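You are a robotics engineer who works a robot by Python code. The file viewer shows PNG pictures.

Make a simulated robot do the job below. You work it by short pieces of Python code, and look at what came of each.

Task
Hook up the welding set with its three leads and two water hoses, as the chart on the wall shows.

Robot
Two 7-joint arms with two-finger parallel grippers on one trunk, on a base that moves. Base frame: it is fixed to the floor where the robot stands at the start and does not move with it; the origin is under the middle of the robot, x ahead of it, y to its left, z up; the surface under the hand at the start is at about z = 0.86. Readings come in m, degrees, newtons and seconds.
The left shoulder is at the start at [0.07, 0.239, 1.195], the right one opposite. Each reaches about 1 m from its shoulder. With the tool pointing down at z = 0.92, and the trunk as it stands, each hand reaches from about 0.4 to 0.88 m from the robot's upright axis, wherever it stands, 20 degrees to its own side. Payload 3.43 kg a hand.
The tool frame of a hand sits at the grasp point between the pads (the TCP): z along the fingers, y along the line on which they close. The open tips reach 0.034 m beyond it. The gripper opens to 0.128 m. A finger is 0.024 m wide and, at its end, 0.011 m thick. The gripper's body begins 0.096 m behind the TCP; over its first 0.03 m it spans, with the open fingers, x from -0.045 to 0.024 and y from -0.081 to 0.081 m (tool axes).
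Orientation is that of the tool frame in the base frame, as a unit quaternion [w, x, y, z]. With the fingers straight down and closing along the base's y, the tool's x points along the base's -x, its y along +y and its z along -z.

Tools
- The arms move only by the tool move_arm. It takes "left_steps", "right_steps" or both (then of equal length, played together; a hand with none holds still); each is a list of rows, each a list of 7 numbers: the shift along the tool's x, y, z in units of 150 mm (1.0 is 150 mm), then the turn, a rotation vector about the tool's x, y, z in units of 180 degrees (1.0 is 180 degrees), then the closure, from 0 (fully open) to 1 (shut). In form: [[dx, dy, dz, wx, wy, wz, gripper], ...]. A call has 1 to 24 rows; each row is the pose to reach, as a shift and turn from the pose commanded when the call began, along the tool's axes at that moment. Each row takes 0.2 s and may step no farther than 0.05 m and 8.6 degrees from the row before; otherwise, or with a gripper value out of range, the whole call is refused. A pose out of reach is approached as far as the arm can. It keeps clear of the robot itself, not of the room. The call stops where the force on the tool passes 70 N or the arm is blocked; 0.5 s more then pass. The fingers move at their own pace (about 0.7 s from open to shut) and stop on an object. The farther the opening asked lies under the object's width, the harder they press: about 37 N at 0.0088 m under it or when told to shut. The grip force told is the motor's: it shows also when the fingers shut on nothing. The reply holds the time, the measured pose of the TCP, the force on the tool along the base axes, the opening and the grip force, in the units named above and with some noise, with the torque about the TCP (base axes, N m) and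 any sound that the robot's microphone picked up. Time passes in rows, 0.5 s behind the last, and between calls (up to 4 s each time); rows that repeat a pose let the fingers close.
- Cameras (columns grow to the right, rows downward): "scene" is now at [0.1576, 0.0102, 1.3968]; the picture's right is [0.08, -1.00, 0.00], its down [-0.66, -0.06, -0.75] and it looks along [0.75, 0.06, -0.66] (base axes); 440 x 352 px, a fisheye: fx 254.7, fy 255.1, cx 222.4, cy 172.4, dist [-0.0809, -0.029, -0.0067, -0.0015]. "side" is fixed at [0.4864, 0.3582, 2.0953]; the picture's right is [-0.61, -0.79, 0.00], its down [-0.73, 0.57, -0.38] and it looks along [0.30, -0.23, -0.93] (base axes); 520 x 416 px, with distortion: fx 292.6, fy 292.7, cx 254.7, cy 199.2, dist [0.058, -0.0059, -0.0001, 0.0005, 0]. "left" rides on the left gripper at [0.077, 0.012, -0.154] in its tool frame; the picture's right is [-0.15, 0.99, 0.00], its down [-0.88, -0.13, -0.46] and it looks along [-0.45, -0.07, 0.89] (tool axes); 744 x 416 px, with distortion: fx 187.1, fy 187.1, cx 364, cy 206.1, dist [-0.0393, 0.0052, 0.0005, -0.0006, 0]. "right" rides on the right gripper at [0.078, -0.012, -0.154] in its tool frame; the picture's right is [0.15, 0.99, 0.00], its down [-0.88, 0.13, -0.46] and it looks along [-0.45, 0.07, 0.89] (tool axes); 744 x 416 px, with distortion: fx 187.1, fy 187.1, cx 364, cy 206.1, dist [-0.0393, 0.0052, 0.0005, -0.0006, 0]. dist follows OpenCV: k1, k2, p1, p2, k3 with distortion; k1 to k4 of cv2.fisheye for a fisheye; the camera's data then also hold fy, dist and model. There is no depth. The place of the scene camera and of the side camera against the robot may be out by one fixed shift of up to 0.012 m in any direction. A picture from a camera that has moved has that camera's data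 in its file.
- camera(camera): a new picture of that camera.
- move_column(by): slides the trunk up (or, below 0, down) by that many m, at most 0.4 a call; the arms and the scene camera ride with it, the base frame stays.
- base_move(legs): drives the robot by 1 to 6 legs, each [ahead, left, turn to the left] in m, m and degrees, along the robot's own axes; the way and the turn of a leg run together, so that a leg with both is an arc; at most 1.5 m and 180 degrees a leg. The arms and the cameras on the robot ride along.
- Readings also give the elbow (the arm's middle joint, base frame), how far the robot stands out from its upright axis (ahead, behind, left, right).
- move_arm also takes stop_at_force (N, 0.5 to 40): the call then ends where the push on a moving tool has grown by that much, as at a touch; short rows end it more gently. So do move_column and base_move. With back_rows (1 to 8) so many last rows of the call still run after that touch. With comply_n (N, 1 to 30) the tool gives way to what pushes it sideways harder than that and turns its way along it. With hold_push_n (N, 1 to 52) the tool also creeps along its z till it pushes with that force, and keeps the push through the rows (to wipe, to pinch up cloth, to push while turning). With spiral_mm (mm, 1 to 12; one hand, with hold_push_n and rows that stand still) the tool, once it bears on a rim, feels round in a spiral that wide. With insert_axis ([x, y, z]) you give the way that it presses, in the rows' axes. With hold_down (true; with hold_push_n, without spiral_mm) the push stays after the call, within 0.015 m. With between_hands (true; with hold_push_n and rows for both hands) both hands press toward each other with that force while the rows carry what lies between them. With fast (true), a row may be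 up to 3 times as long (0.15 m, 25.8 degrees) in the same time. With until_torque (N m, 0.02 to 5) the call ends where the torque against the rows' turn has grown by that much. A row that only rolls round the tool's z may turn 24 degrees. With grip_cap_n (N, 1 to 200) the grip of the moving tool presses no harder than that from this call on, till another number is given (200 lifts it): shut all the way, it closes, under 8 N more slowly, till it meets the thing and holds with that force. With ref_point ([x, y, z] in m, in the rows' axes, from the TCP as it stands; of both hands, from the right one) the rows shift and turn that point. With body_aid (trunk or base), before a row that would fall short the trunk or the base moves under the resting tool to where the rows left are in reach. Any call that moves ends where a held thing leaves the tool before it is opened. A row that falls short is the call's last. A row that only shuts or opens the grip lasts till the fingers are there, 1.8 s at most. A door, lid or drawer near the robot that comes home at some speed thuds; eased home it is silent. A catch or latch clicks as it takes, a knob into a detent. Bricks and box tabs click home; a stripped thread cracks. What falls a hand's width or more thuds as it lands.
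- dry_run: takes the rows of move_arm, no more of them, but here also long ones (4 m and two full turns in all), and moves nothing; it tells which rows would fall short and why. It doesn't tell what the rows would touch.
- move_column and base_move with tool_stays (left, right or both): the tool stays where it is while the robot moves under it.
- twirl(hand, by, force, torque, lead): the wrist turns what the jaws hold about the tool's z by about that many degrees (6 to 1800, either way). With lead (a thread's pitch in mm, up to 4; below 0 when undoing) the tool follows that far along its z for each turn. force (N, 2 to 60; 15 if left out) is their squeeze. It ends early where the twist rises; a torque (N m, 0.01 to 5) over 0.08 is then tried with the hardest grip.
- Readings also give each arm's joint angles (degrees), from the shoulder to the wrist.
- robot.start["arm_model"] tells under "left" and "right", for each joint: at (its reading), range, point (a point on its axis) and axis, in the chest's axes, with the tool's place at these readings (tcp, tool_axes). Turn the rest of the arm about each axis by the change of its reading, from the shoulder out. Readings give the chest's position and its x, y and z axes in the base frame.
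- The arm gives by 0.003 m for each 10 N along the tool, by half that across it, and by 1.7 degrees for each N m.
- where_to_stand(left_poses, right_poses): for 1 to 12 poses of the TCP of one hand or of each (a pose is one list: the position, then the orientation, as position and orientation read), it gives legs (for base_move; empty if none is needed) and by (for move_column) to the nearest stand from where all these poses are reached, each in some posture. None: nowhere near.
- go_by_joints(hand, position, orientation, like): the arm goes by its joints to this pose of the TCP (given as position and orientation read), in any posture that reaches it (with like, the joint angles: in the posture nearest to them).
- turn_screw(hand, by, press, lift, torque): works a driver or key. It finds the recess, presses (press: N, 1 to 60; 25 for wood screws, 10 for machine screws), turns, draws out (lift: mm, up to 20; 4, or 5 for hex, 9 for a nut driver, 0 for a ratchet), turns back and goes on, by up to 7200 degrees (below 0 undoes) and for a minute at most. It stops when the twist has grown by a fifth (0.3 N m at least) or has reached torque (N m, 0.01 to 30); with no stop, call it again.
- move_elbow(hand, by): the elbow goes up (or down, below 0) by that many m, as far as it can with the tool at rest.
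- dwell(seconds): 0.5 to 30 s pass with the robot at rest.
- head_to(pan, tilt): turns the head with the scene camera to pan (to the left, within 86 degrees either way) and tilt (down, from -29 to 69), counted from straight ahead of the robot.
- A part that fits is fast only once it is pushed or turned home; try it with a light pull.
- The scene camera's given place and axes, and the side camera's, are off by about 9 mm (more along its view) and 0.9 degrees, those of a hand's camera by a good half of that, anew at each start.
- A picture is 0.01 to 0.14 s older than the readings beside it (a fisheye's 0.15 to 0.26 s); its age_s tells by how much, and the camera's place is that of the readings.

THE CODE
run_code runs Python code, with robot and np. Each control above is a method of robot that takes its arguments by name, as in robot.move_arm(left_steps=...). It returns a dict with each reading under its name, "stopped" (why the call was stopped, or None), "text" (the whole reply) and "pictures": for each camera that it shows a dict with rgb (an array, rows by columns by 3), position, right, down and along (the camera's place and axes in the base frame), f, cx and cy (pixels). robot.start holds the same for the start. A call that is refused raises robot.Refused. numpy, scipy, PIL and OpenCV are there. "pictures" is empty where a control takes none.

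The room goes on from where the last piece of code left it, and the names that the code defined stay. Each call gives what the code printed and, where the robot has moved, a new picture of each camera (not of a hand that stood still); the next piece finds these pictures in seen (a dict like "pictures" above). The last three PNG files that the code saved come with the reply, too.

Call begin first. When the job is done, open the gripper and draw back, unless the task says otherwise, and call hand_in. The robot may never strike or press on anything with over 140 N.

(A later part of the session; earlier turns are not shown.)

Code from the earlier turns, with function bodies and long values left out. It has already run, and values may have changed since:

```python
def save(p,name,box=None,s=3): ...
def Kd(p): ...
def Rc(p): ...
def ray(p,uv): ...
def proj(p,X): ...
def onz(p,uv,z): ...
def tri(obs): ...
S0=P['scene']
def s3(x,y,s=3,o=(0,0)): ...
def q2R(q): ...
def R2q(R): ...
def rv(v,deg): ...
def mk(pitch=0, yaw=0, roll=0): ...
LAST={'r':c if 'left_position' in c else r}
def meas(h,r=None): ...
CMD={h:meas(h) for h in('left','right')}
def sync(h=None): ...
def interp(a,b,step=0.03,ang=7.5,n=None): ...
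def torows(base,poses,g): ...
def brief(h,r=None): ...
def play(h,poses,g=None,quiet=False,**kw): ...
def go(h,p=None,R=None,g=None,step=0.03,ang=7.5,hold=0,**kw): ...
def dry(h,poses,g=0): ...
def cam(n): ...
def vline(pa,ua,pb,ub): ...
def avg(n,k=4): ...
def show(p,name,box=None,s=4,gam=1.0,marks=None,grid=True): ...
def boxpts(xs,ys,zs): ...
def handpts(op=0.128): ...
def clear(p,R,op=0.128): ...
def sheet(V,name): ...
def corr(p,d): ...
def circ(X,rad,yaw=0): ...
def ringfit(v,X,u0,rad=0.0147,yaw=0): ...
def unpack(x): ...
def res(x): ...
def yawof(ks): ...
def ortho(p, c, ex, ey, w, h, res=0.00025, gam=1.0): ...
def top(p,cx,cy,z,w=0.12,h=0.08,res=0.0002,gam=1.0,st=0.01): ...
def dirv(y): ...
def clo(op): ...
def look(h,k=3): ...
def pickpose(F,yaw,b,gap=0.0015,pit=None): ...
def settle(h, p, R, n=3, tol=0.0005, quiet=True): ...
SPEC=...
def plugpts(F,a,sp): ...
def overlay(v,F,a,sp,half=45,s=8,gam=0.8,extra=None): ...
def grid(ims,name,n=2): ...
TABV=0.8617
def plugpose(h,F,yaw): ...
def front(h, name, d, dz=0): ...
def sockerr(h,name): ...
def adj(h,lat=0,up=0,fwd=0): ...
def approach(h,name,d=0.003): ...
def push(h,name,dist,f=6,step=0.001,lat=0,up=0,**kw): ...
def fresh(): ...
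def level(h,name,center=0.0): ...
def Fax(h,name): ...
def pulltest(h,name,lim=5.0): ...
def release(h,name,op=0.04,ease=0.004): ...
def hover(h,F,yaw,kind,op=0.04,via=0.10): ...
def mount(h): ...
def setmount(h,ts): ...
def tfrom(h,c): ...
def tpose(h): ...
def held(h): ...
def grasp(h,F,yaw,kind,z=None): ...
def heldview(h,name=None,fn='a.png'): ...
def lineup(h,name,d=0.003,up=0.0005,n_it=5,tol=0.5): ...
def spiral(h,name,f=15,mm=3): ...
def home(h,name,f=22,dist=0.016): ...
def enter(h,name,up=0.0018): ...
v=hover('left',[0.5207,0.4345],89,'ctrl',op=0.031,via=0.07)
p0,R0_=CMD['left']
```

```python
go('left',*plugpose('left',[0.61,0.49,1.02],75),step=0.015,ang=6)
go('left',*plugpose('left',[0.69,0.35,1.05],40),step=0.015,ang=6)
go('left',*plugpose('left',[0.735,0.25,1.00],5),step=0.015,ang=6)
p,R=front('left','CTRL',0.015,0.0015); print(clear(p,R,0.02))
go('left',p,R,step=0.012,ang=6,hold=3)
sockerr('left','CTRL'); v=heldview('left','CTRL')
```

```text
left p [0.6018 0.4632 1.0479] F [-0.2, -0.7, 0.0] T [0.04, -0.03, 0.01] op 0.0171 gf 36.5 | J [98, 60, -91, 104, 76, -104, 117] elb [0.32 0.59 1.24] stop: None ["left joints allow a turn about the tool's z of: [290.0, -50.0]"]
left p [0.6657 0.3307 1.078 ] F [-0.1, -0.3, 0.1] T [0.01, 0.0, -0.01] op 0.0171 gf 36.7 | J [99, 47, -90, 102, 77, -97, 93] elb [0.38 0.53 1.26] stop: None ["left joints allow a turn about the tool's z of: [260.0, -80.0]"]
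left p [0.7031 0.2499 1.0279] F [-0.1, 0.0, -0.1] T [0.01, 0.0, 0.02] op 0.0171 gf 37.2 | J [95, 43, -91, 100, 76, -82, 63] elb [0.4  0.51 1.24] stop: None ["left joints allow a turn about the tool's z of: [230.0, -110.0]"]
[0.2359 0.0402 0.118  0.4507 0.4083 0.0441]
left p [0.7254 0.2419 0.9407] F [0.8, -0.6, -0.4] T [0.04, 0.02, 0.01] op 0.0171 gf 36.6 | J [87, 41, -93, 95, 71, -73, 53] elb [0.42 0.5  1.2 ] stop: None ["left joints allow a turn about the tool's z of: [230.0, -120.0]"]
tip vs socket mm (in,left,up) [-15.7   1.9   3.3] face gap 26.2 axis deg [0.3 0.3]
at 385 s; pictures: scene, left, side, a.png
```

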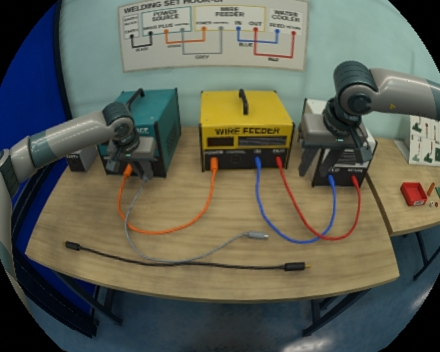

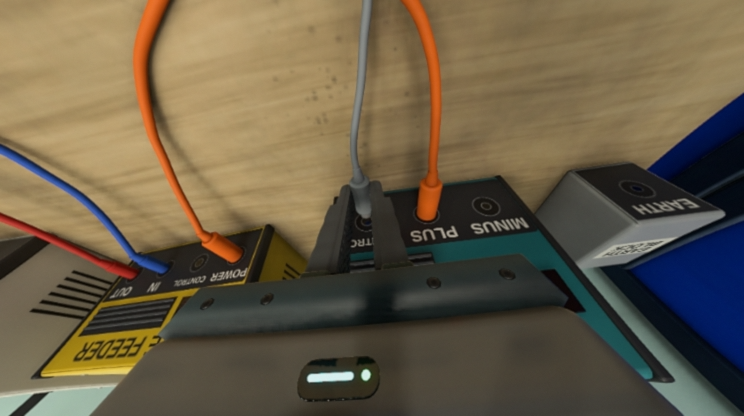

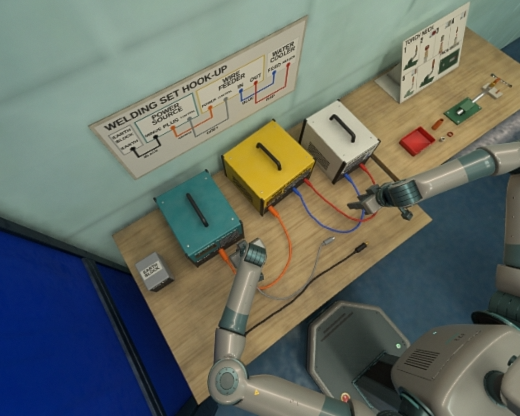

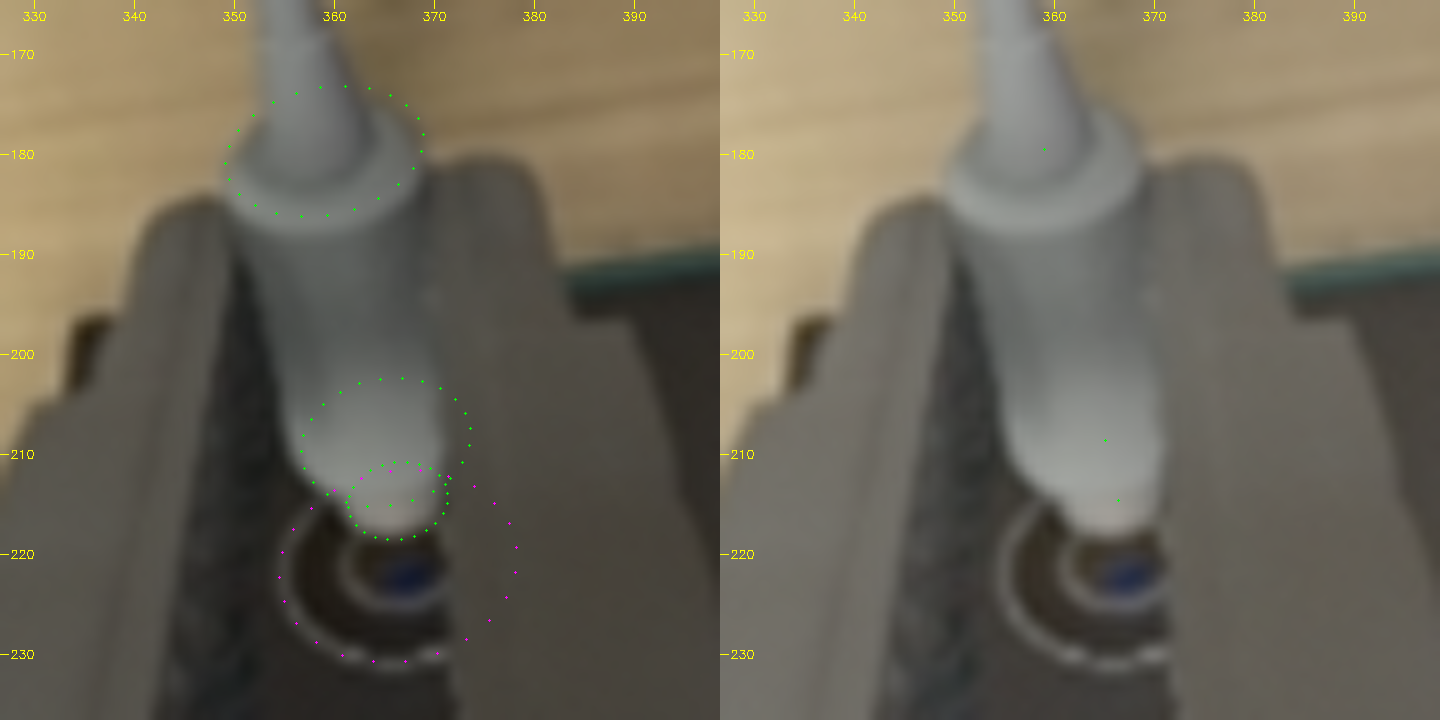

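```python
adj('left',lat=-0.0008)
def enter(h,name,up=0.0018,thr=2.5):
    e=lineup(h,name,up=up,n_it=3,tol=0.8)
    e=push(h,name,0.010,6)
    if e[0]<thr:
        e=spiral(h,name,12,3)
    return e
e=enter('left','CTRL',up=0.0015)
ok='snap' in LAST['r']['text']
if e[0]>2.5 and not ok:
    ok=home('left','CTRL',dist=0.016)
print('snap',ok)
v=heldview('left','CTRL')
if ok: pulltest('left','CTRL')
```

```text
tip vs socket mm (in,left,up) [-15.7   1.1   3.3] face gap 26.2 axis deg [0.3 0.3]
tip vs socket mm (in,left,up) [-2.2  1.2  2.9] face gap 12.7 axis deg [0.3 0.1]
tip vs socket mm (in,left,up) [-2.1 -0.1  2. ] face gap 12.6 axis deg [0.4 0.3]
left p [0.7456 0.2398 0.9402] F [-0.5, -0.1, 0.0] T [0.02, 0.0, 0.01] op 0.0171 gf 37.3 | J [87, 39, -92, 90, 72, -72, 51] elb [0.42 0.48 1.19] stop: stopped in row 10 (left hand): the force on the tool changed by as much as was asked; the commanded pose now lies on the row's line, as far along as the tool got ["left joints allow a turn about the tool's z of: [220.0, -130.0]", "stopped in row 10 (left hand): the force on the tool changed by as much as was asked; the commanded pose now lies on the row's line, as far along as the tool got"]
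tip vs socket mm (in,left,up) [4.1 0.1 1.6] face gap 6.4 axis deg [ 0.4 -0. ]
left p [0.7509 0.2398 0.9389] F [-7.2, -0.5, 1.7] T [0.03, 0.08, -0.04] op 0.0171 gf 37.0 | J [86, 38, -92, 88, 73, -72, 48] elb [0.43 0.48 1.19] stop: stopped in row 16 (left hand): the force on the tool changed by as much as was asked; the commanded pose now lies on the row's line, as far along as the tool got ["left joints allow a turn about the tool's z of: [220.0, -130.0]", 'heard: snap', "stopped in row 16 (left hand): the force on the tool changed by as much as was asked; the commanded pose now lies on the row's line, as far along as the tool got"]
tip vs socket mm (in,left,up) [ 9.3 -0.9  1.5] face gap 1.2 axis deg [-0.1 -0.6]
snap True
  axial F -6.0 [-6.04  0.3   1.98] moved -0.1 mm
  axial F -3.8 [-3.87 -0.89  2.05] moved -0.2 mm
  axial F -0.7 [-0.81 -1.5   2.09] moved -0.3 mm
  axial F 2.7 [ 2.63 -1.16  2.62] moved -0.4 mm
  axial F 4.8 [ 4.65 -1.96  2.01] moved 0.2 mm
  !! off command by 0.0052
  axial F 8.5 [ 8.31 -2.48 -0.07] moved 0.1 mm
at 400 s; pictures: scene, left, side, a.png
```

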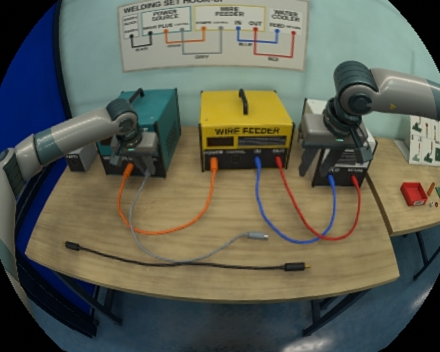

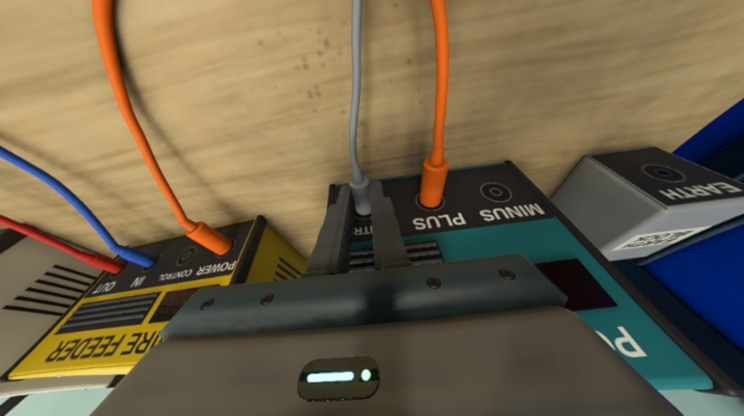

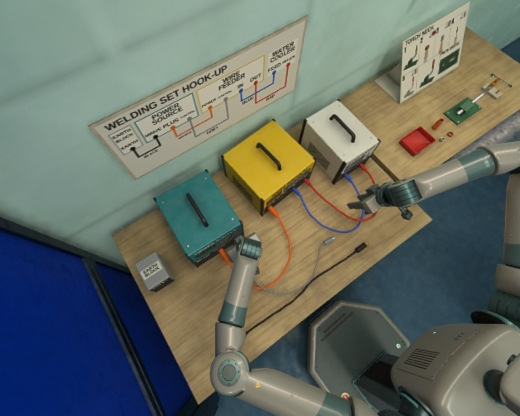

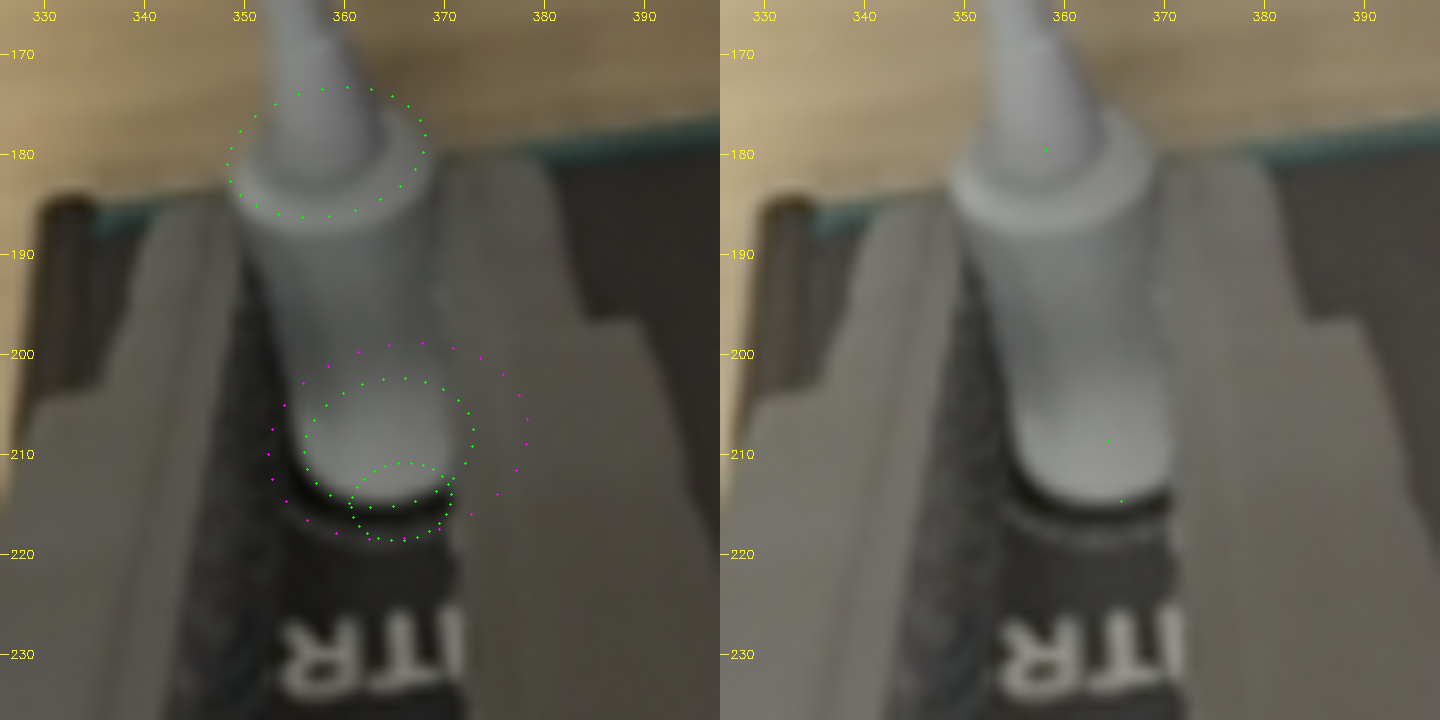

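```python
release('left','CTRL',op=0.038,ease=0.003)
go('left',[0.62,0.38,1.07],mk(20,20))
sync('right')
go('right',[0.57,-0.12,1.01],mk(12,-45),hold=2)
v=look('right'); grid([top(v,0.52,-0.10,TABV+0.0095,0.30,0.22,0.00025,st=0.02)],'a.png',1)
```

```text
F before opening [3.1, -1.4, 1.9]
left p [0.7047 0.244  1.0106] F [-0.3, -0.5, -0.3] T [-0.02, -0.02, 0.0] op 0.0382 gf 0.1 | J [91, 43, -89, 99, 75, -79, 54] elb [0.4  0.51 1.22] stop: None ["left joints allow a turn about the tool's z of: [220.0, -120.0]"]
left p [0.6198 0.3769 1.07  ] F [0.6, 0.0, 0.2] T [0.01, 0.0, -0.02] op 0.0382 gf 0.1 | J [96, 60, -87, 112, 77, -91, 71] elb [0.31 0.59 1.25] stop: None ["left joints allow a turn about the tool's z of: [240.0, -100.0]"]
right p [ 0.5698 -0.12    1.0107] F [0.6, -0.4, 0.0] T [-0.01, -0.01, 0.01] op 0.0421 gf 0.1 | J [111, 25, -115, 112, -87, 76, -51] elb [ 0.45 -0.4   1.36] stop: None ["right joints allow a turn about the tool's z of: [220.0, -120.0]"]
at 409 s; pictures: scene, right, left, side, a.png
```

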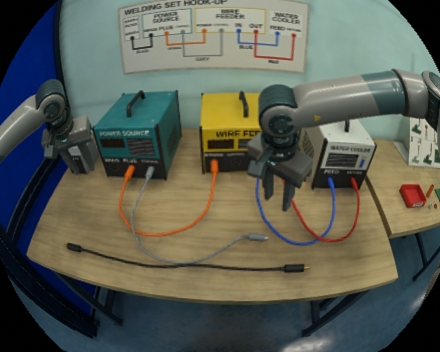

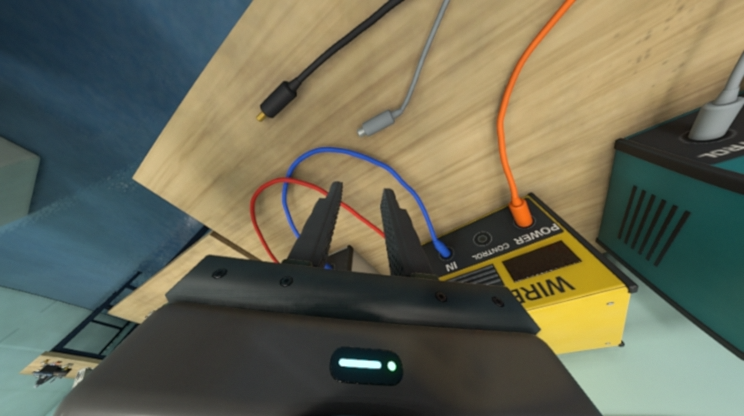

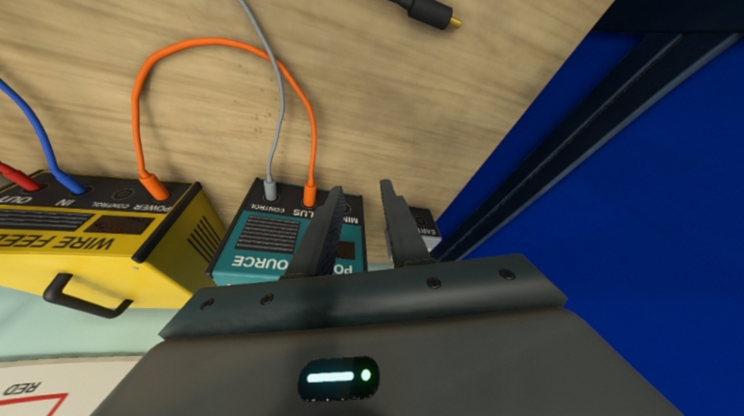

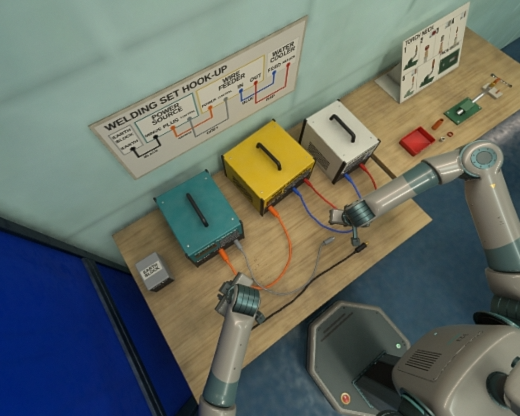

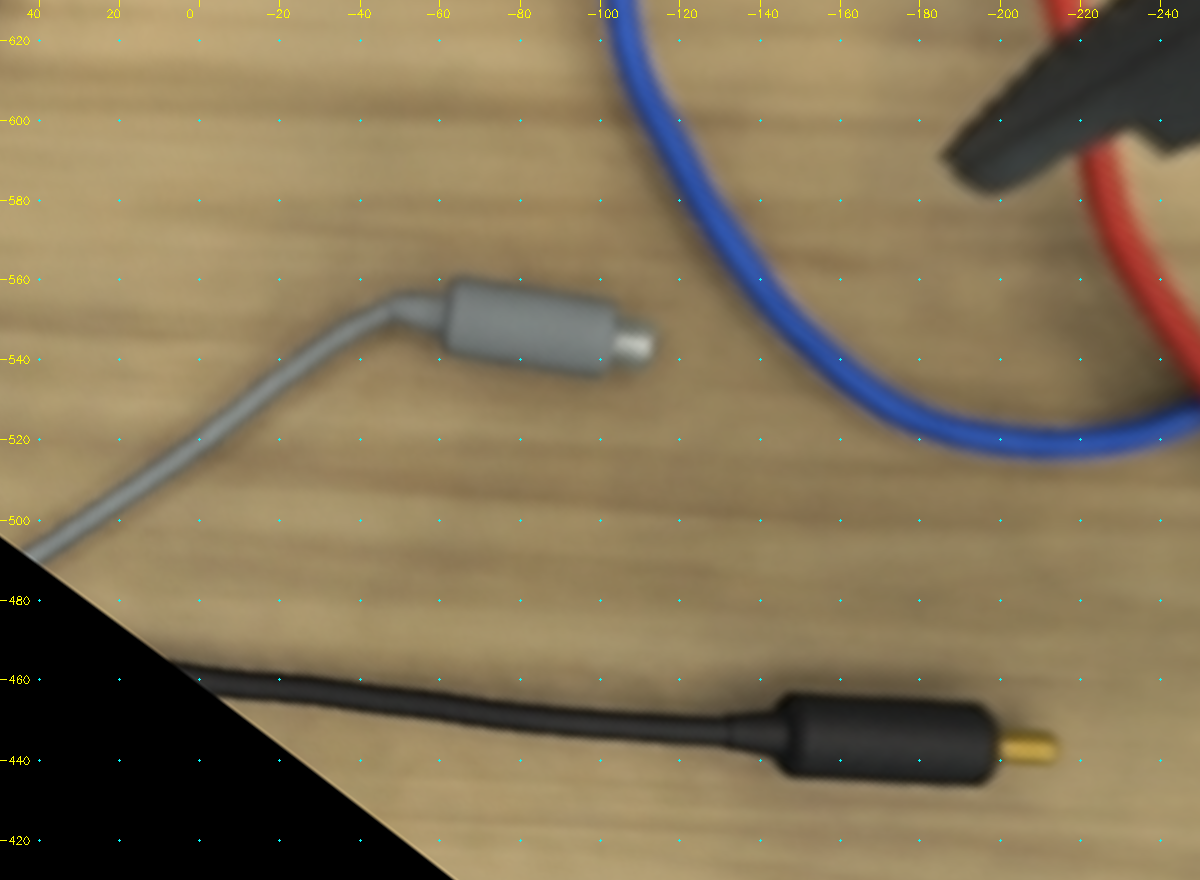

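```python
print(LAST['r']['chest position'],LAST['r']['robot x, y, heading'])
v=hover('right',[0.5447,-0.1025],-99,'ctrl',op=0.036,via=0.08)
```

```text
[0.0052, 0.0012, 1.2233] [-0.0004, 0.0009, 0.1]
clear [0.4955 0.203  0.1675 0.2245 0.6407]
right p [ 0.5503 -0.0681  0.9748] F [-0.8, 0.4, -0.6] T [0.02, -0.01, 0.01] op 0.0362 gf 0.0 | J [108, 10, -119, 100, -74, 83, 0] elb [ 0.48 -0.29  1.34] stop: None ["right joints allow a turn about the tool's z of: [180.0, -170.0]"]
right p [ 0.5494 -0.0703  0.9265] F [-0.6, 0.5, 0.1] T [-0.04, 0.01, -0.03] op 0.0362 gf 0.0 | J [104, 10, -121, 99, -78, 80, 1] elb [ 0.49 -0.28  1.31] stop: None ["right joints allow a turn about the tool's z of: [180.0, -170.0]"]
at 413 s; pictures: scene, right, side, a.png
```

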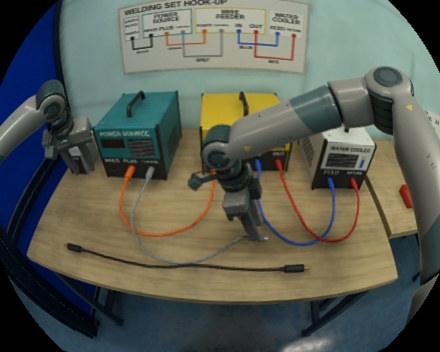

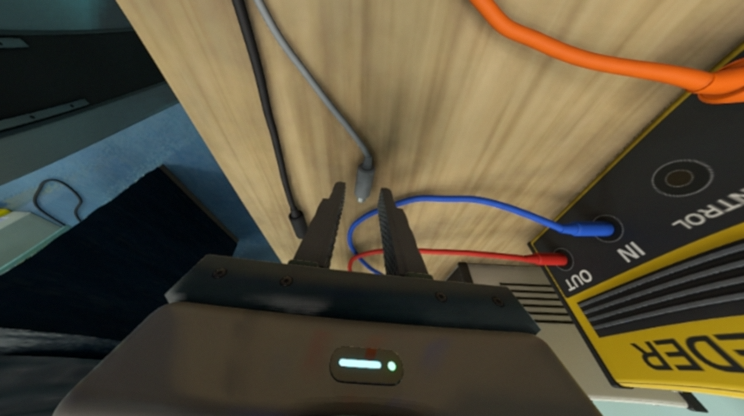

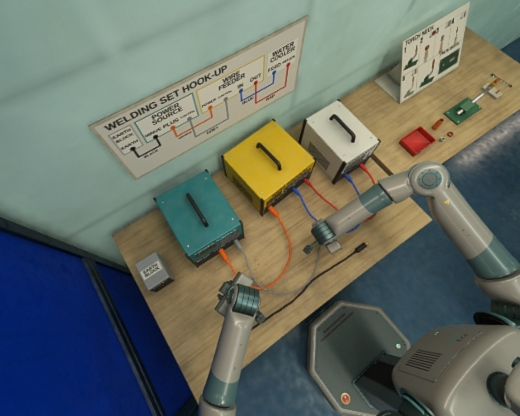

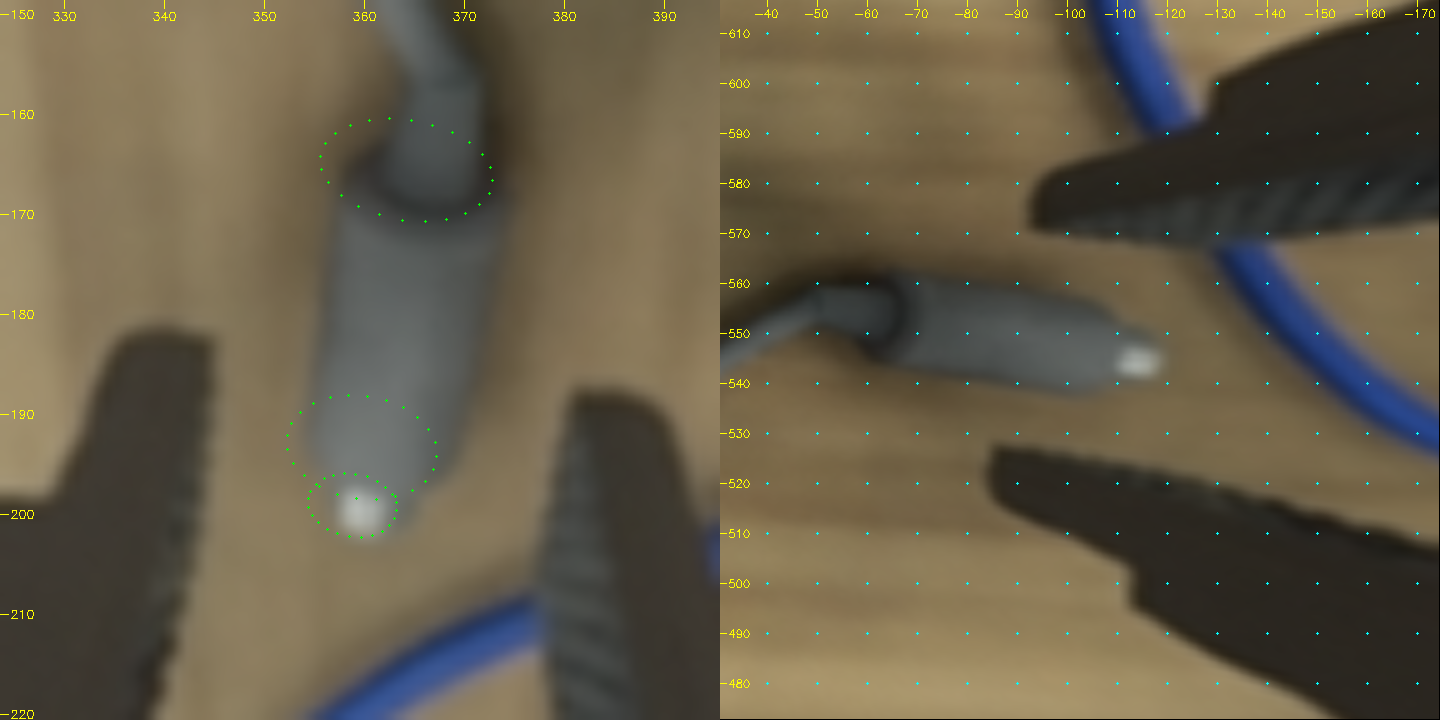

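```python
grasp('right',[0.5468,-0.1035],-99,'ctrl')
p0,R0_=CMD['right']
go('right',p0+[0.0,0.005,0.06],step=0.012,quiet=True)
go('right',*plugpose('right',[0.61,-0.08,0.99],-60),step=0.014,ang=6)
go('right',*plugpose('right',[0.72,-0.045,0.99],-15),step=0.014,ang=6)
p,R=front('right','FCTRL',0.015,0.0018); print(clear(p,R,0.02))
go('right',p,R,step=0.012,ang=6,hold=3)
sockerr('right','FCTRL'); v=heldview('right','FCTRL')
```

```text
right p [ 0.5523 -0.0711  0.8964] F [0.6, -1.2, -0.5] T [-0.02, 0.02, -0.01] op 0.0172 gf 36.9 | J [101, 9, -122, 97, -81, 79, 2] elb [ 0.49 -0.28  1.29] stop: None ["right joints allow a turn about the tool's z of: [180.0, -170.0]"]
in hand [-0.0215  0.      0.0336] [-0.9404  0.      0.3401]
right p [ 0.5953 -0.0531  1.0131] F [0.5, -0.3, -0.3] T [0.01, 0.01, -0.01] op 0.0172 gf 37.1 | J [112, 10, -116, 101, -84, 82, -35] elb [ 0.47 -0.29  1.36] stop: None ["right joints allow a turn about the tool's z of: [220.0, -130.0]"]
right p [ 0.6888 -0.0377  1.0145] F [-0.1, -0.4, 0.8] T [0.0, -0.02, -0.02] op 0.0173 gf 36.7 | J [108, 14, -114, 92, -94, 71, -86] elb [ 0.48 -0.32  1.34] stop: None ["right joints allow a turn about the tool's z of: [260.0, -80.0]"]
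[0.4949 0.1469 0.0331 0.1691 0.6945 0.042 ]
right p [ 0.7584 -0.0385  0.9384] F [0.3, -0.2, -1.0] T [0.02, 0.0, 0.0] op 0.0173 gf 36.5 | J [98, 13, -115, 79, -96, 60, -113] elb [ 0.49 -0.31  1.27] stop: None ["right joints allow a turn about the tool's z of: [290.0, -50.0]"]
tip vs socket mm (in,left,up) [-15.9   0.5   2.2] face gap 26.4 axis deg [0.  0.1]
at 425 s; pictures: scene, right, side, a.png
```

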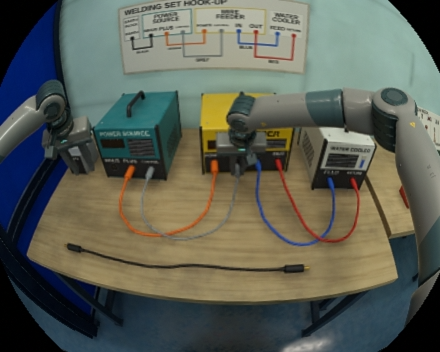

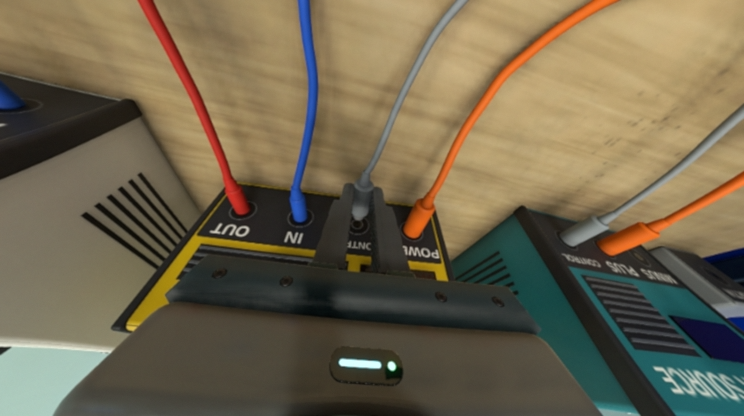

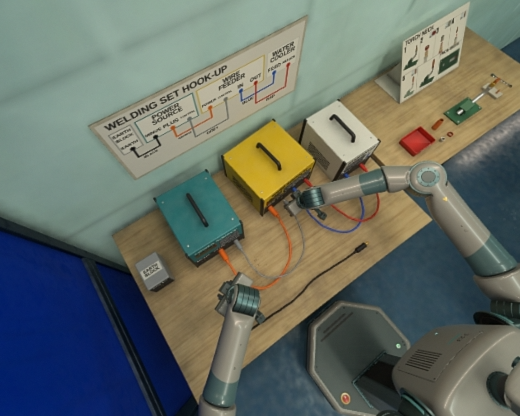

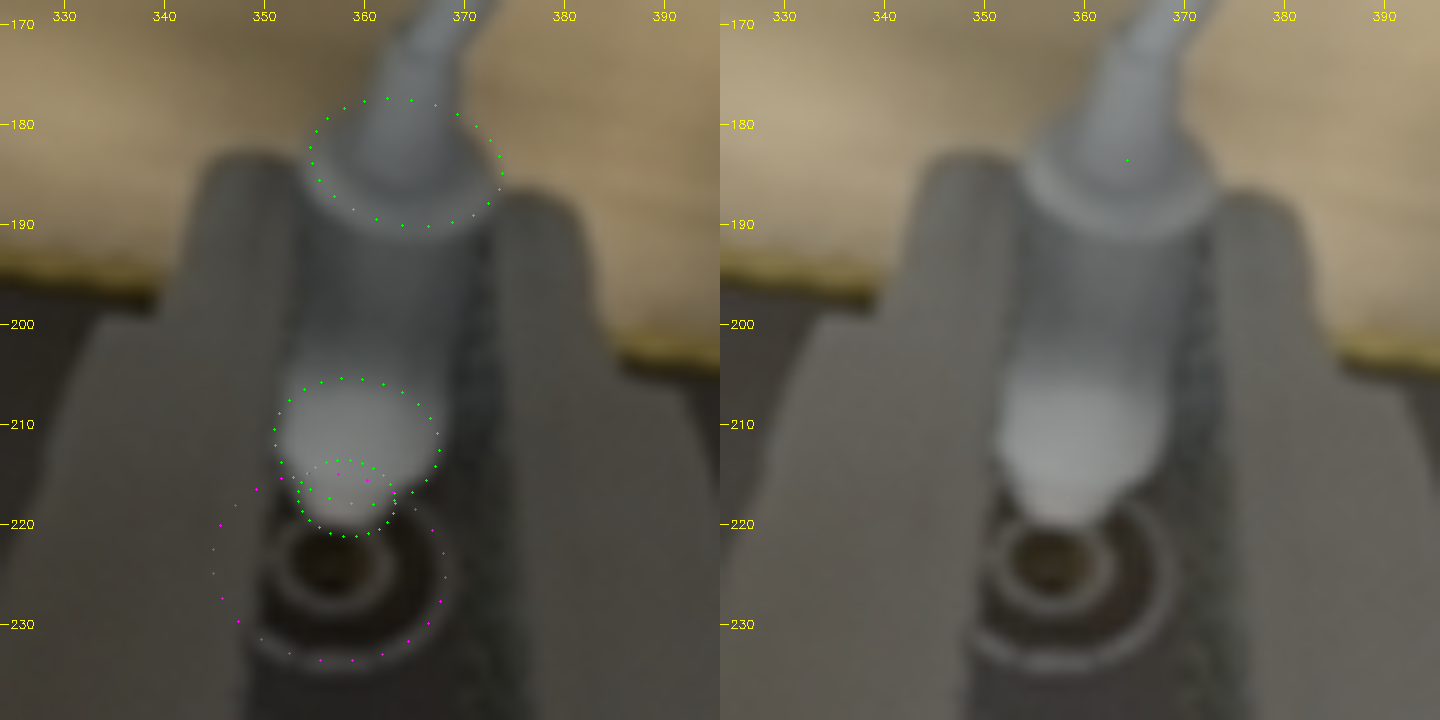

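```python
e=enter('right','FCTRL',up=0.002)
ok='snap' in LAST['r']['text']
if e[0]>2.5 and not ok:
    ok=home('right','FCTRL',dist=0.016)
print('snap',ok)
v=heldview('right','FCTRL')
if ok: pulltest('right','FCTRL')
```

```text
tip vs socket mm (in,left,up) [-15.9   0.5   2.2] face gap 26.4 axis deg [0.  0.1]
tip vs socket mm (in,left,up) [-3.5 -0.6  0.2] face gap 14.0 axis deg [-0.1  0.2]
tip vs socket mm (in,left,up) [-1.3 -0.1  2.1] face gap 11.8 axis deg [-0.1  0.2]
tip vs socket mm (in,left,up) [-4.2 -0.5  2. ] face gap 14.7 axis deg [-0.2  0.1]
right p [ 0.7732 -0.0388  0.9381] F [0.4, -0.9, 0.6] T [0.01, -0.02, -0.02] op 0.0174 gf 37.1 | J [98, 12, -114, 75, -96, 60, -116] elb [ 0.49 -0.3   1.27] stop: stopped in row 6 (right hand): the force on the tool changed by as much as was asked; the commanded pose now lies on the row's line, as far along as the tool got ["right joints allow a turn about the tool's z of: [290.0, -50.0]", "stopped in row 6 (right hand): the force on the tool changed by as much as was asked; the commanded pose now lies on the row's line, as far along as the tool got"]
tip vs socket mm (in,left,up) [-2.1  0.8  2.3] face gap 12.6 axis deg [-0.   0.2]
right p [ 0.7799 -0.0385  0.9405] F [-0.9, -0.1, 1.4] T [0.0, -0.01, -0.02] op 0.0174 gf 37.2 | J [97, 12, -113, 71, -93, 62, -120] elb [ 0.5  -0.3   1.26] stop: stopped in row 3 (right hand): it sank and bears again, or is held from two sides; the commanded pose is now the measured one ["right joints allow a turn about the tool's z of: [290.0, -50.0]", 'the right tool went since the first touch: [0.0056, 0.0, 0.001]', 'stopped in row 3 (right hand): it sank and bears again, or is held from two sides; the commanded pose is now the measured one']
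tip vs socket mm (in,left,up) [ 6.1 -0.6  3.5] face gap 4.4 axis deg [ 0.1 -1.5]
right p [ 0.7839 -0.0389  0.9408] F [-6.5, -2.4, 1.9] T [0.01, 0.08, -0.06] op 0.0174 gf 37.0 | J [96, 11, -112, 69, -92, 63, -122] elb [ 0.49 -0.29  1.26] stop: stopped in row 13 (right hand): the force on the tool changed by as much as was asked; the commanded pose now lies on the row's line, as far along as the tool got ["right joints allow a turn about the tool's z of: [290.0, -50.0]", 'heard: snap', "stopped in row 13 (right hand): the force on the tool changed by as much as was asked; the commanded pose now lies on the row's line, as far along as the tool got"]
tip vs socket mm (in,left,up) [8.9 0.2 3. ] face gap 1.6 axis deg [-0.  -2.3]
snap True
  axial F -6.5 [-6.33 -2.74  1.89] moved -0.1 mm
  axial F -3.7 [-3.62 -1.91  0.82] moved -0.2 mm
  axial F -1.2 [-1.08 -2.21  0.53] moved -0.3 mm
  axial F 1.3 [ 1.36 -1.97  0.16] moved -0.4 mm
  axial F 3.1 [ 3.17 -2.24 -0.1 ] moved -0.4 mm
  !! off command by 0.0045
  axial F 5.5 [ 5.56 -1.37 -0.54] moved -0.5 mm
at 451 s; pictures: scene, right, side, a.png
```

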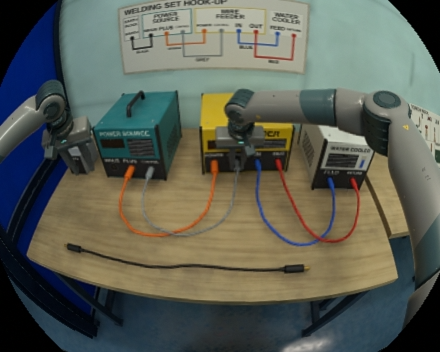

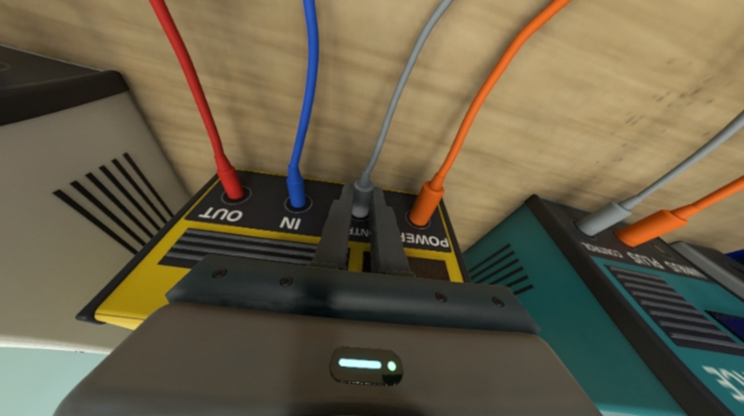

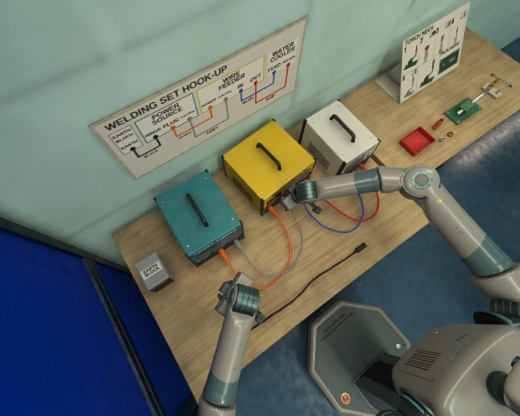

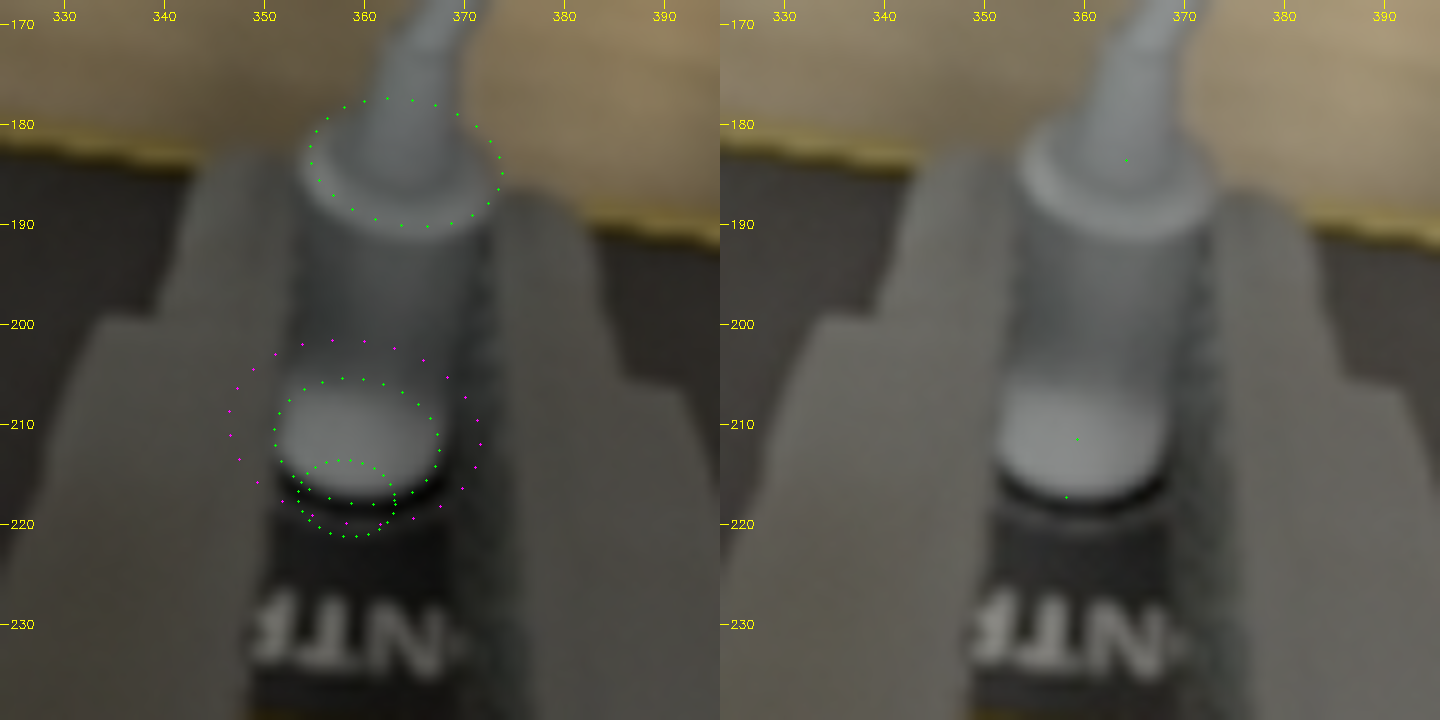

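```python
release('right','FCTRL',op=0.038,ease=0.0025)
go('right',[0.56,-0.25,1.10],mk(20,0))
sync('left')
v=hover('left',[0.478,0.467],88,'lead',op=0.042,via=0.08)
print(LAST['r']['stands out'])
```

```text
F before opening [2.7, -1.7, -1.7]
right p [ 0.739  -0.0396  1.0119] F [0.2, 0.1, -0.3] T [-0.02, -0.01, -0.01] op 0.0382 gf 0.0 | J [104, 16, -110, 83, -92, 67, -114] elb [ 0.48 -0.32  1.31] stop: None ["right joints allow a turn about the tool's z of: [290.0, -50.0]"]
right p [ 0.5601 -0.2516  1.1022] F [0.4, -0.3, -0.3] T [-0.01, 0.02, 0.01] op 0.0382 gf 0.0 | J [122, 51, -114, 125, -92, 74, -107] elb [ 0.33 -0.55  1.37] stop: None ["right joints allow a turn about the tool's z of: [280.0, -60.0]"]
clear [0.2772 0.228  0.3584 0.6011 0.2846]
left p [0.4756 0.4319 0.9768] F [0.6, 0.7, -0.5] T [-0.03, 0.03, 0.01] op 0.0422 gf 0.2 | J [85, 67, -88, 126, 75, -105, 145] elb [0.27 0.62 1.21] stop: None ["left joints allow a turn about the tool's z of: [320.0, -30.0]"]
left p [0.4777 0.4326 0.9273] F [-0.9, -0.2, -0.2] T [0.01, -0.03, -0.01] op 0.0422 gf 0.1 | J [80, 66, -90, 125, 70, -101, 146] elb [0.27 0.62 1.18] stop: None ["left joints allow a turn about the tool's z of: [320.0, -30.0]"]
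[0.583, 0.299, 0.692, 0.631]
at 462 s; pictures: scene, right, left, side, a.png
```

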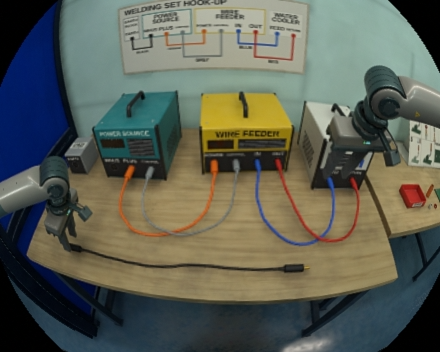

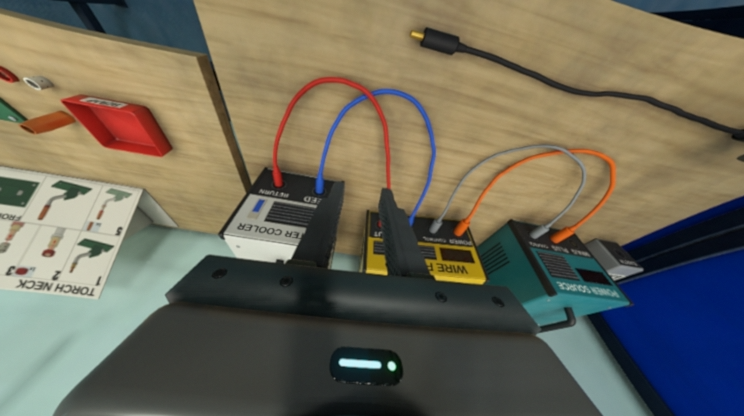

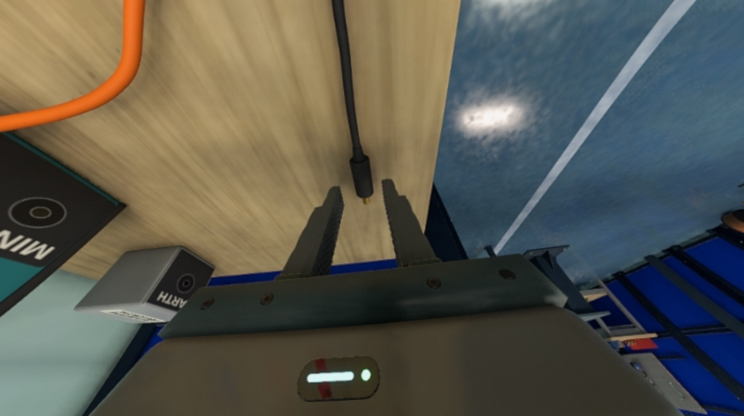

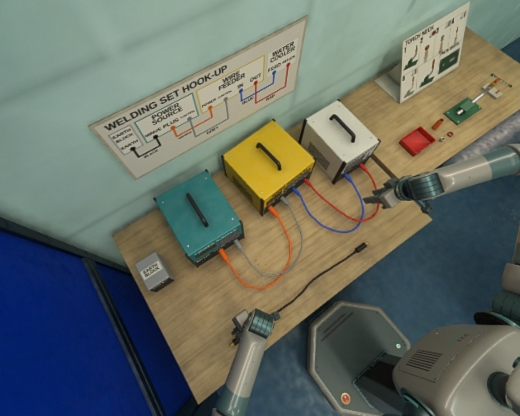

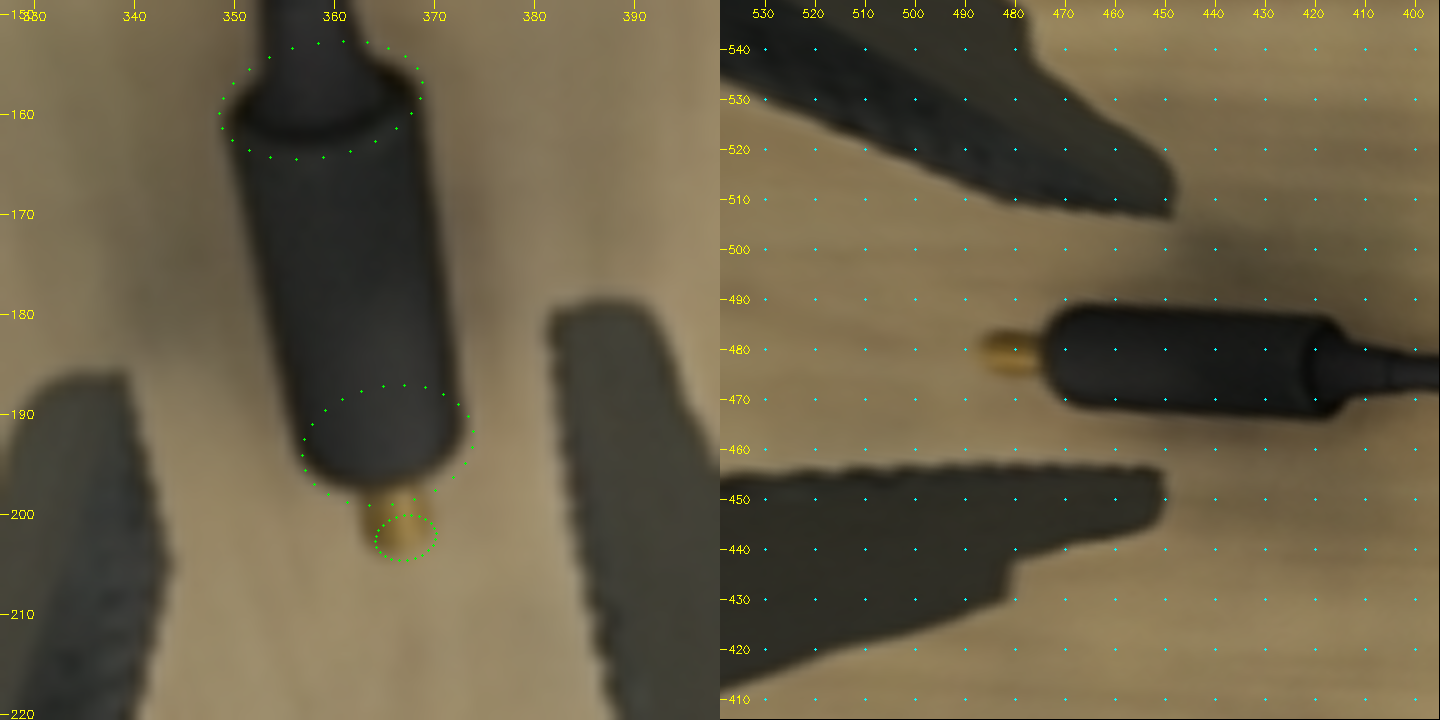

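```python
grasp('left',[0.4785,0.4665],87.5,'lead')
p0,R0_=CMD['left']
go('left',p0+[0.01,0.005,0.035],step=0.01,quiet=True)
go('left',*plugpose('left',[0.55,0.51,0.915],75),step=0.012,ang=6)
r=robot.move_elbow(hand='left',by=0.07); LAST['r']=r; brief('left'); print(r['stands out']); sync('left')
go('left',*plugpose('left',[0.62,0.57,0.915],55),step=0.012,ang=6); print(LAST['r']['stands out'])
```

```text
left p [0.4768 0.4322 0.8966] F [0.1, -0.3, 0.3] T [0.04, -0.05, 0.01] op 0.0191 gf 36.9 | J [79, 66, -95, 123, 67, -97, 146] elb [0.27 0.62 1.18] stop: None ["left joints allow a turn about the tool's z of: [320.0, -30.0]"]
in hand [-0.0235  0.      0.0349] [-0.9397  0.      0.3419]
left p [0.541  0.4772 0.9392] F [-0.3, 0.4, -1.4] T [0.0, -0.01, 0.02] op 0.0191 gf 36.5 | J [83, 67, -91, 114, 67, -95, 122] elb [0.26 0.62 1.2 ] stop: None ["left joints allow a turn about the tool's z of: [300.0, -50.0]"]
left p [0.5407 0.4772 0.939 ] F [0.1, -0.7, -0.8] T [0.03, -0.04, -0.02] op 0.0191 gf 37.0 | J [83, 67, -91, 114, 67, -95, 122] elb [0.26 0.62 1.2 ] stop: None 
[0.602, 0.299, 0.697, 0.63]
left p [0.5995 0.543  0.9399] F [0.0, -0.3, -0.1] T [-0.02, 0.0, 0.02] op 0.0191 gf 37.1 | J [83, 69, -90, 102, 66, -84, 90] elb [0.25 0.63 1.2 ] stop: None ["left joints allow a turn about the tool's z of: [260.0, -80.0]"]
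[0.648, 0.299, 0.701, 0.63]
at 474 s; pictures: scene, left, side
```

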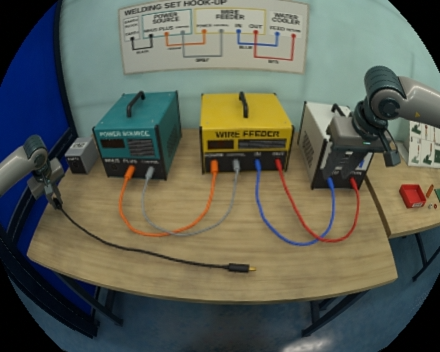

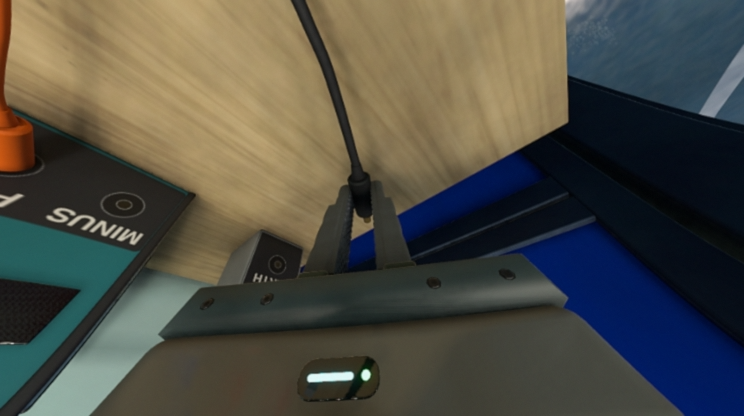

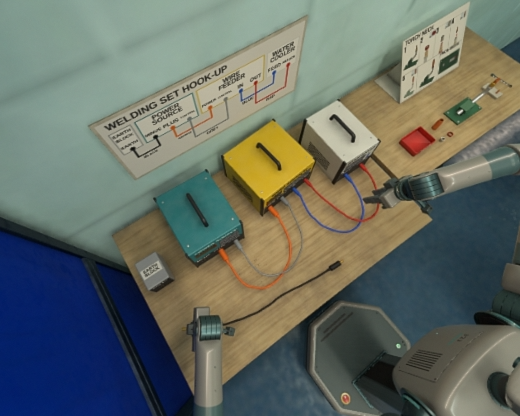

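```python
print('post foot',onz(S0,s3(285,965),0.0))
okk=True
for F,y in [([0.66,0.57,0.917],42),([0.70,0.57,0.917],28),([0.735,0.57,0.916],14)]:
    go('left',*plugpose('left',F,y),step=0.012,ang=6); so=LAST['r']['stands out'][2]; print(so)
    if so>0.712 or LAST['r']['stopped']: okk=False; break
if okk:
    p,R=front('left','EARTH',0.015,0.0015); print(clear(p,R,0.02))
    go('left',p,R,step=0.012,ang=6,hold=3); print(LAST['r']['stands out'])
    sockerr('left','EARTH'); v=heldview('left','EARTH')
```

```text
post foot [0.3157 0.8002 0.    ]
left p [0.6345 0.5491 0.9414] F [0.2, -0.5, -0.6] T [-0.01, 0.01, 0.02] op 0.0191 gf 37.1 | J [83, 68, -89, 96, 67, -78, 73] elb [0.26 0.63 1.2 ] stop: None ["left joints allow a turn about the tool's z of: [250.0, -100.0]"]
0.696
left p [0.6694 0.556  0.9425] F [-0.1, -1.2, -0.2] T [-0.01, -0.01, 0.04] op 0.0191 gf 37.4 | J [83, 66, -88, 89, 70, -72, 54] elb [0.27 0.62 1.2 ] stop: None ["left joints allow a turn about the tool's z of: [230.0, -120.0]"]
0.687
left p [0.7024 0.5628 0.9413] F [0.7, 1.0, -0.3] T [-0.04, -0.01, 0.09] op 0.0191 gf 37.4 | J [82, 64, -87, 80, 76, -68, 34] elb [0.29 0.61 1.2 ] stop: None ["left joints allow a turn about the tool's z of: [200.0, -140.0]"]
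0.678
[0.053  0.0615 0.4155 0.7801 0.0802 0.042 ]
left p [0.7447 0.574  0.9356] F [0.1, -0.7, -1.0] T [-0.01, -0.01, 0.1] op 0.0191 gf 37.0 | J [81, 58, -84, 65, 85, -66, 5] elb [0.32 0.59 1.18] stop: None ["left joints allow a turn about the tool's z of: [170.0, -160.0]"]
  !! off command by 0.0046
[0.768, 0.299, 0.658, 0.63]
tip vs socket mm (in,left,up) [-15.2   3.2   0.5] face gap 32.2 axis deg [0.4 0.2]
at 479 s; pictures: scene, left, side, a.png
```

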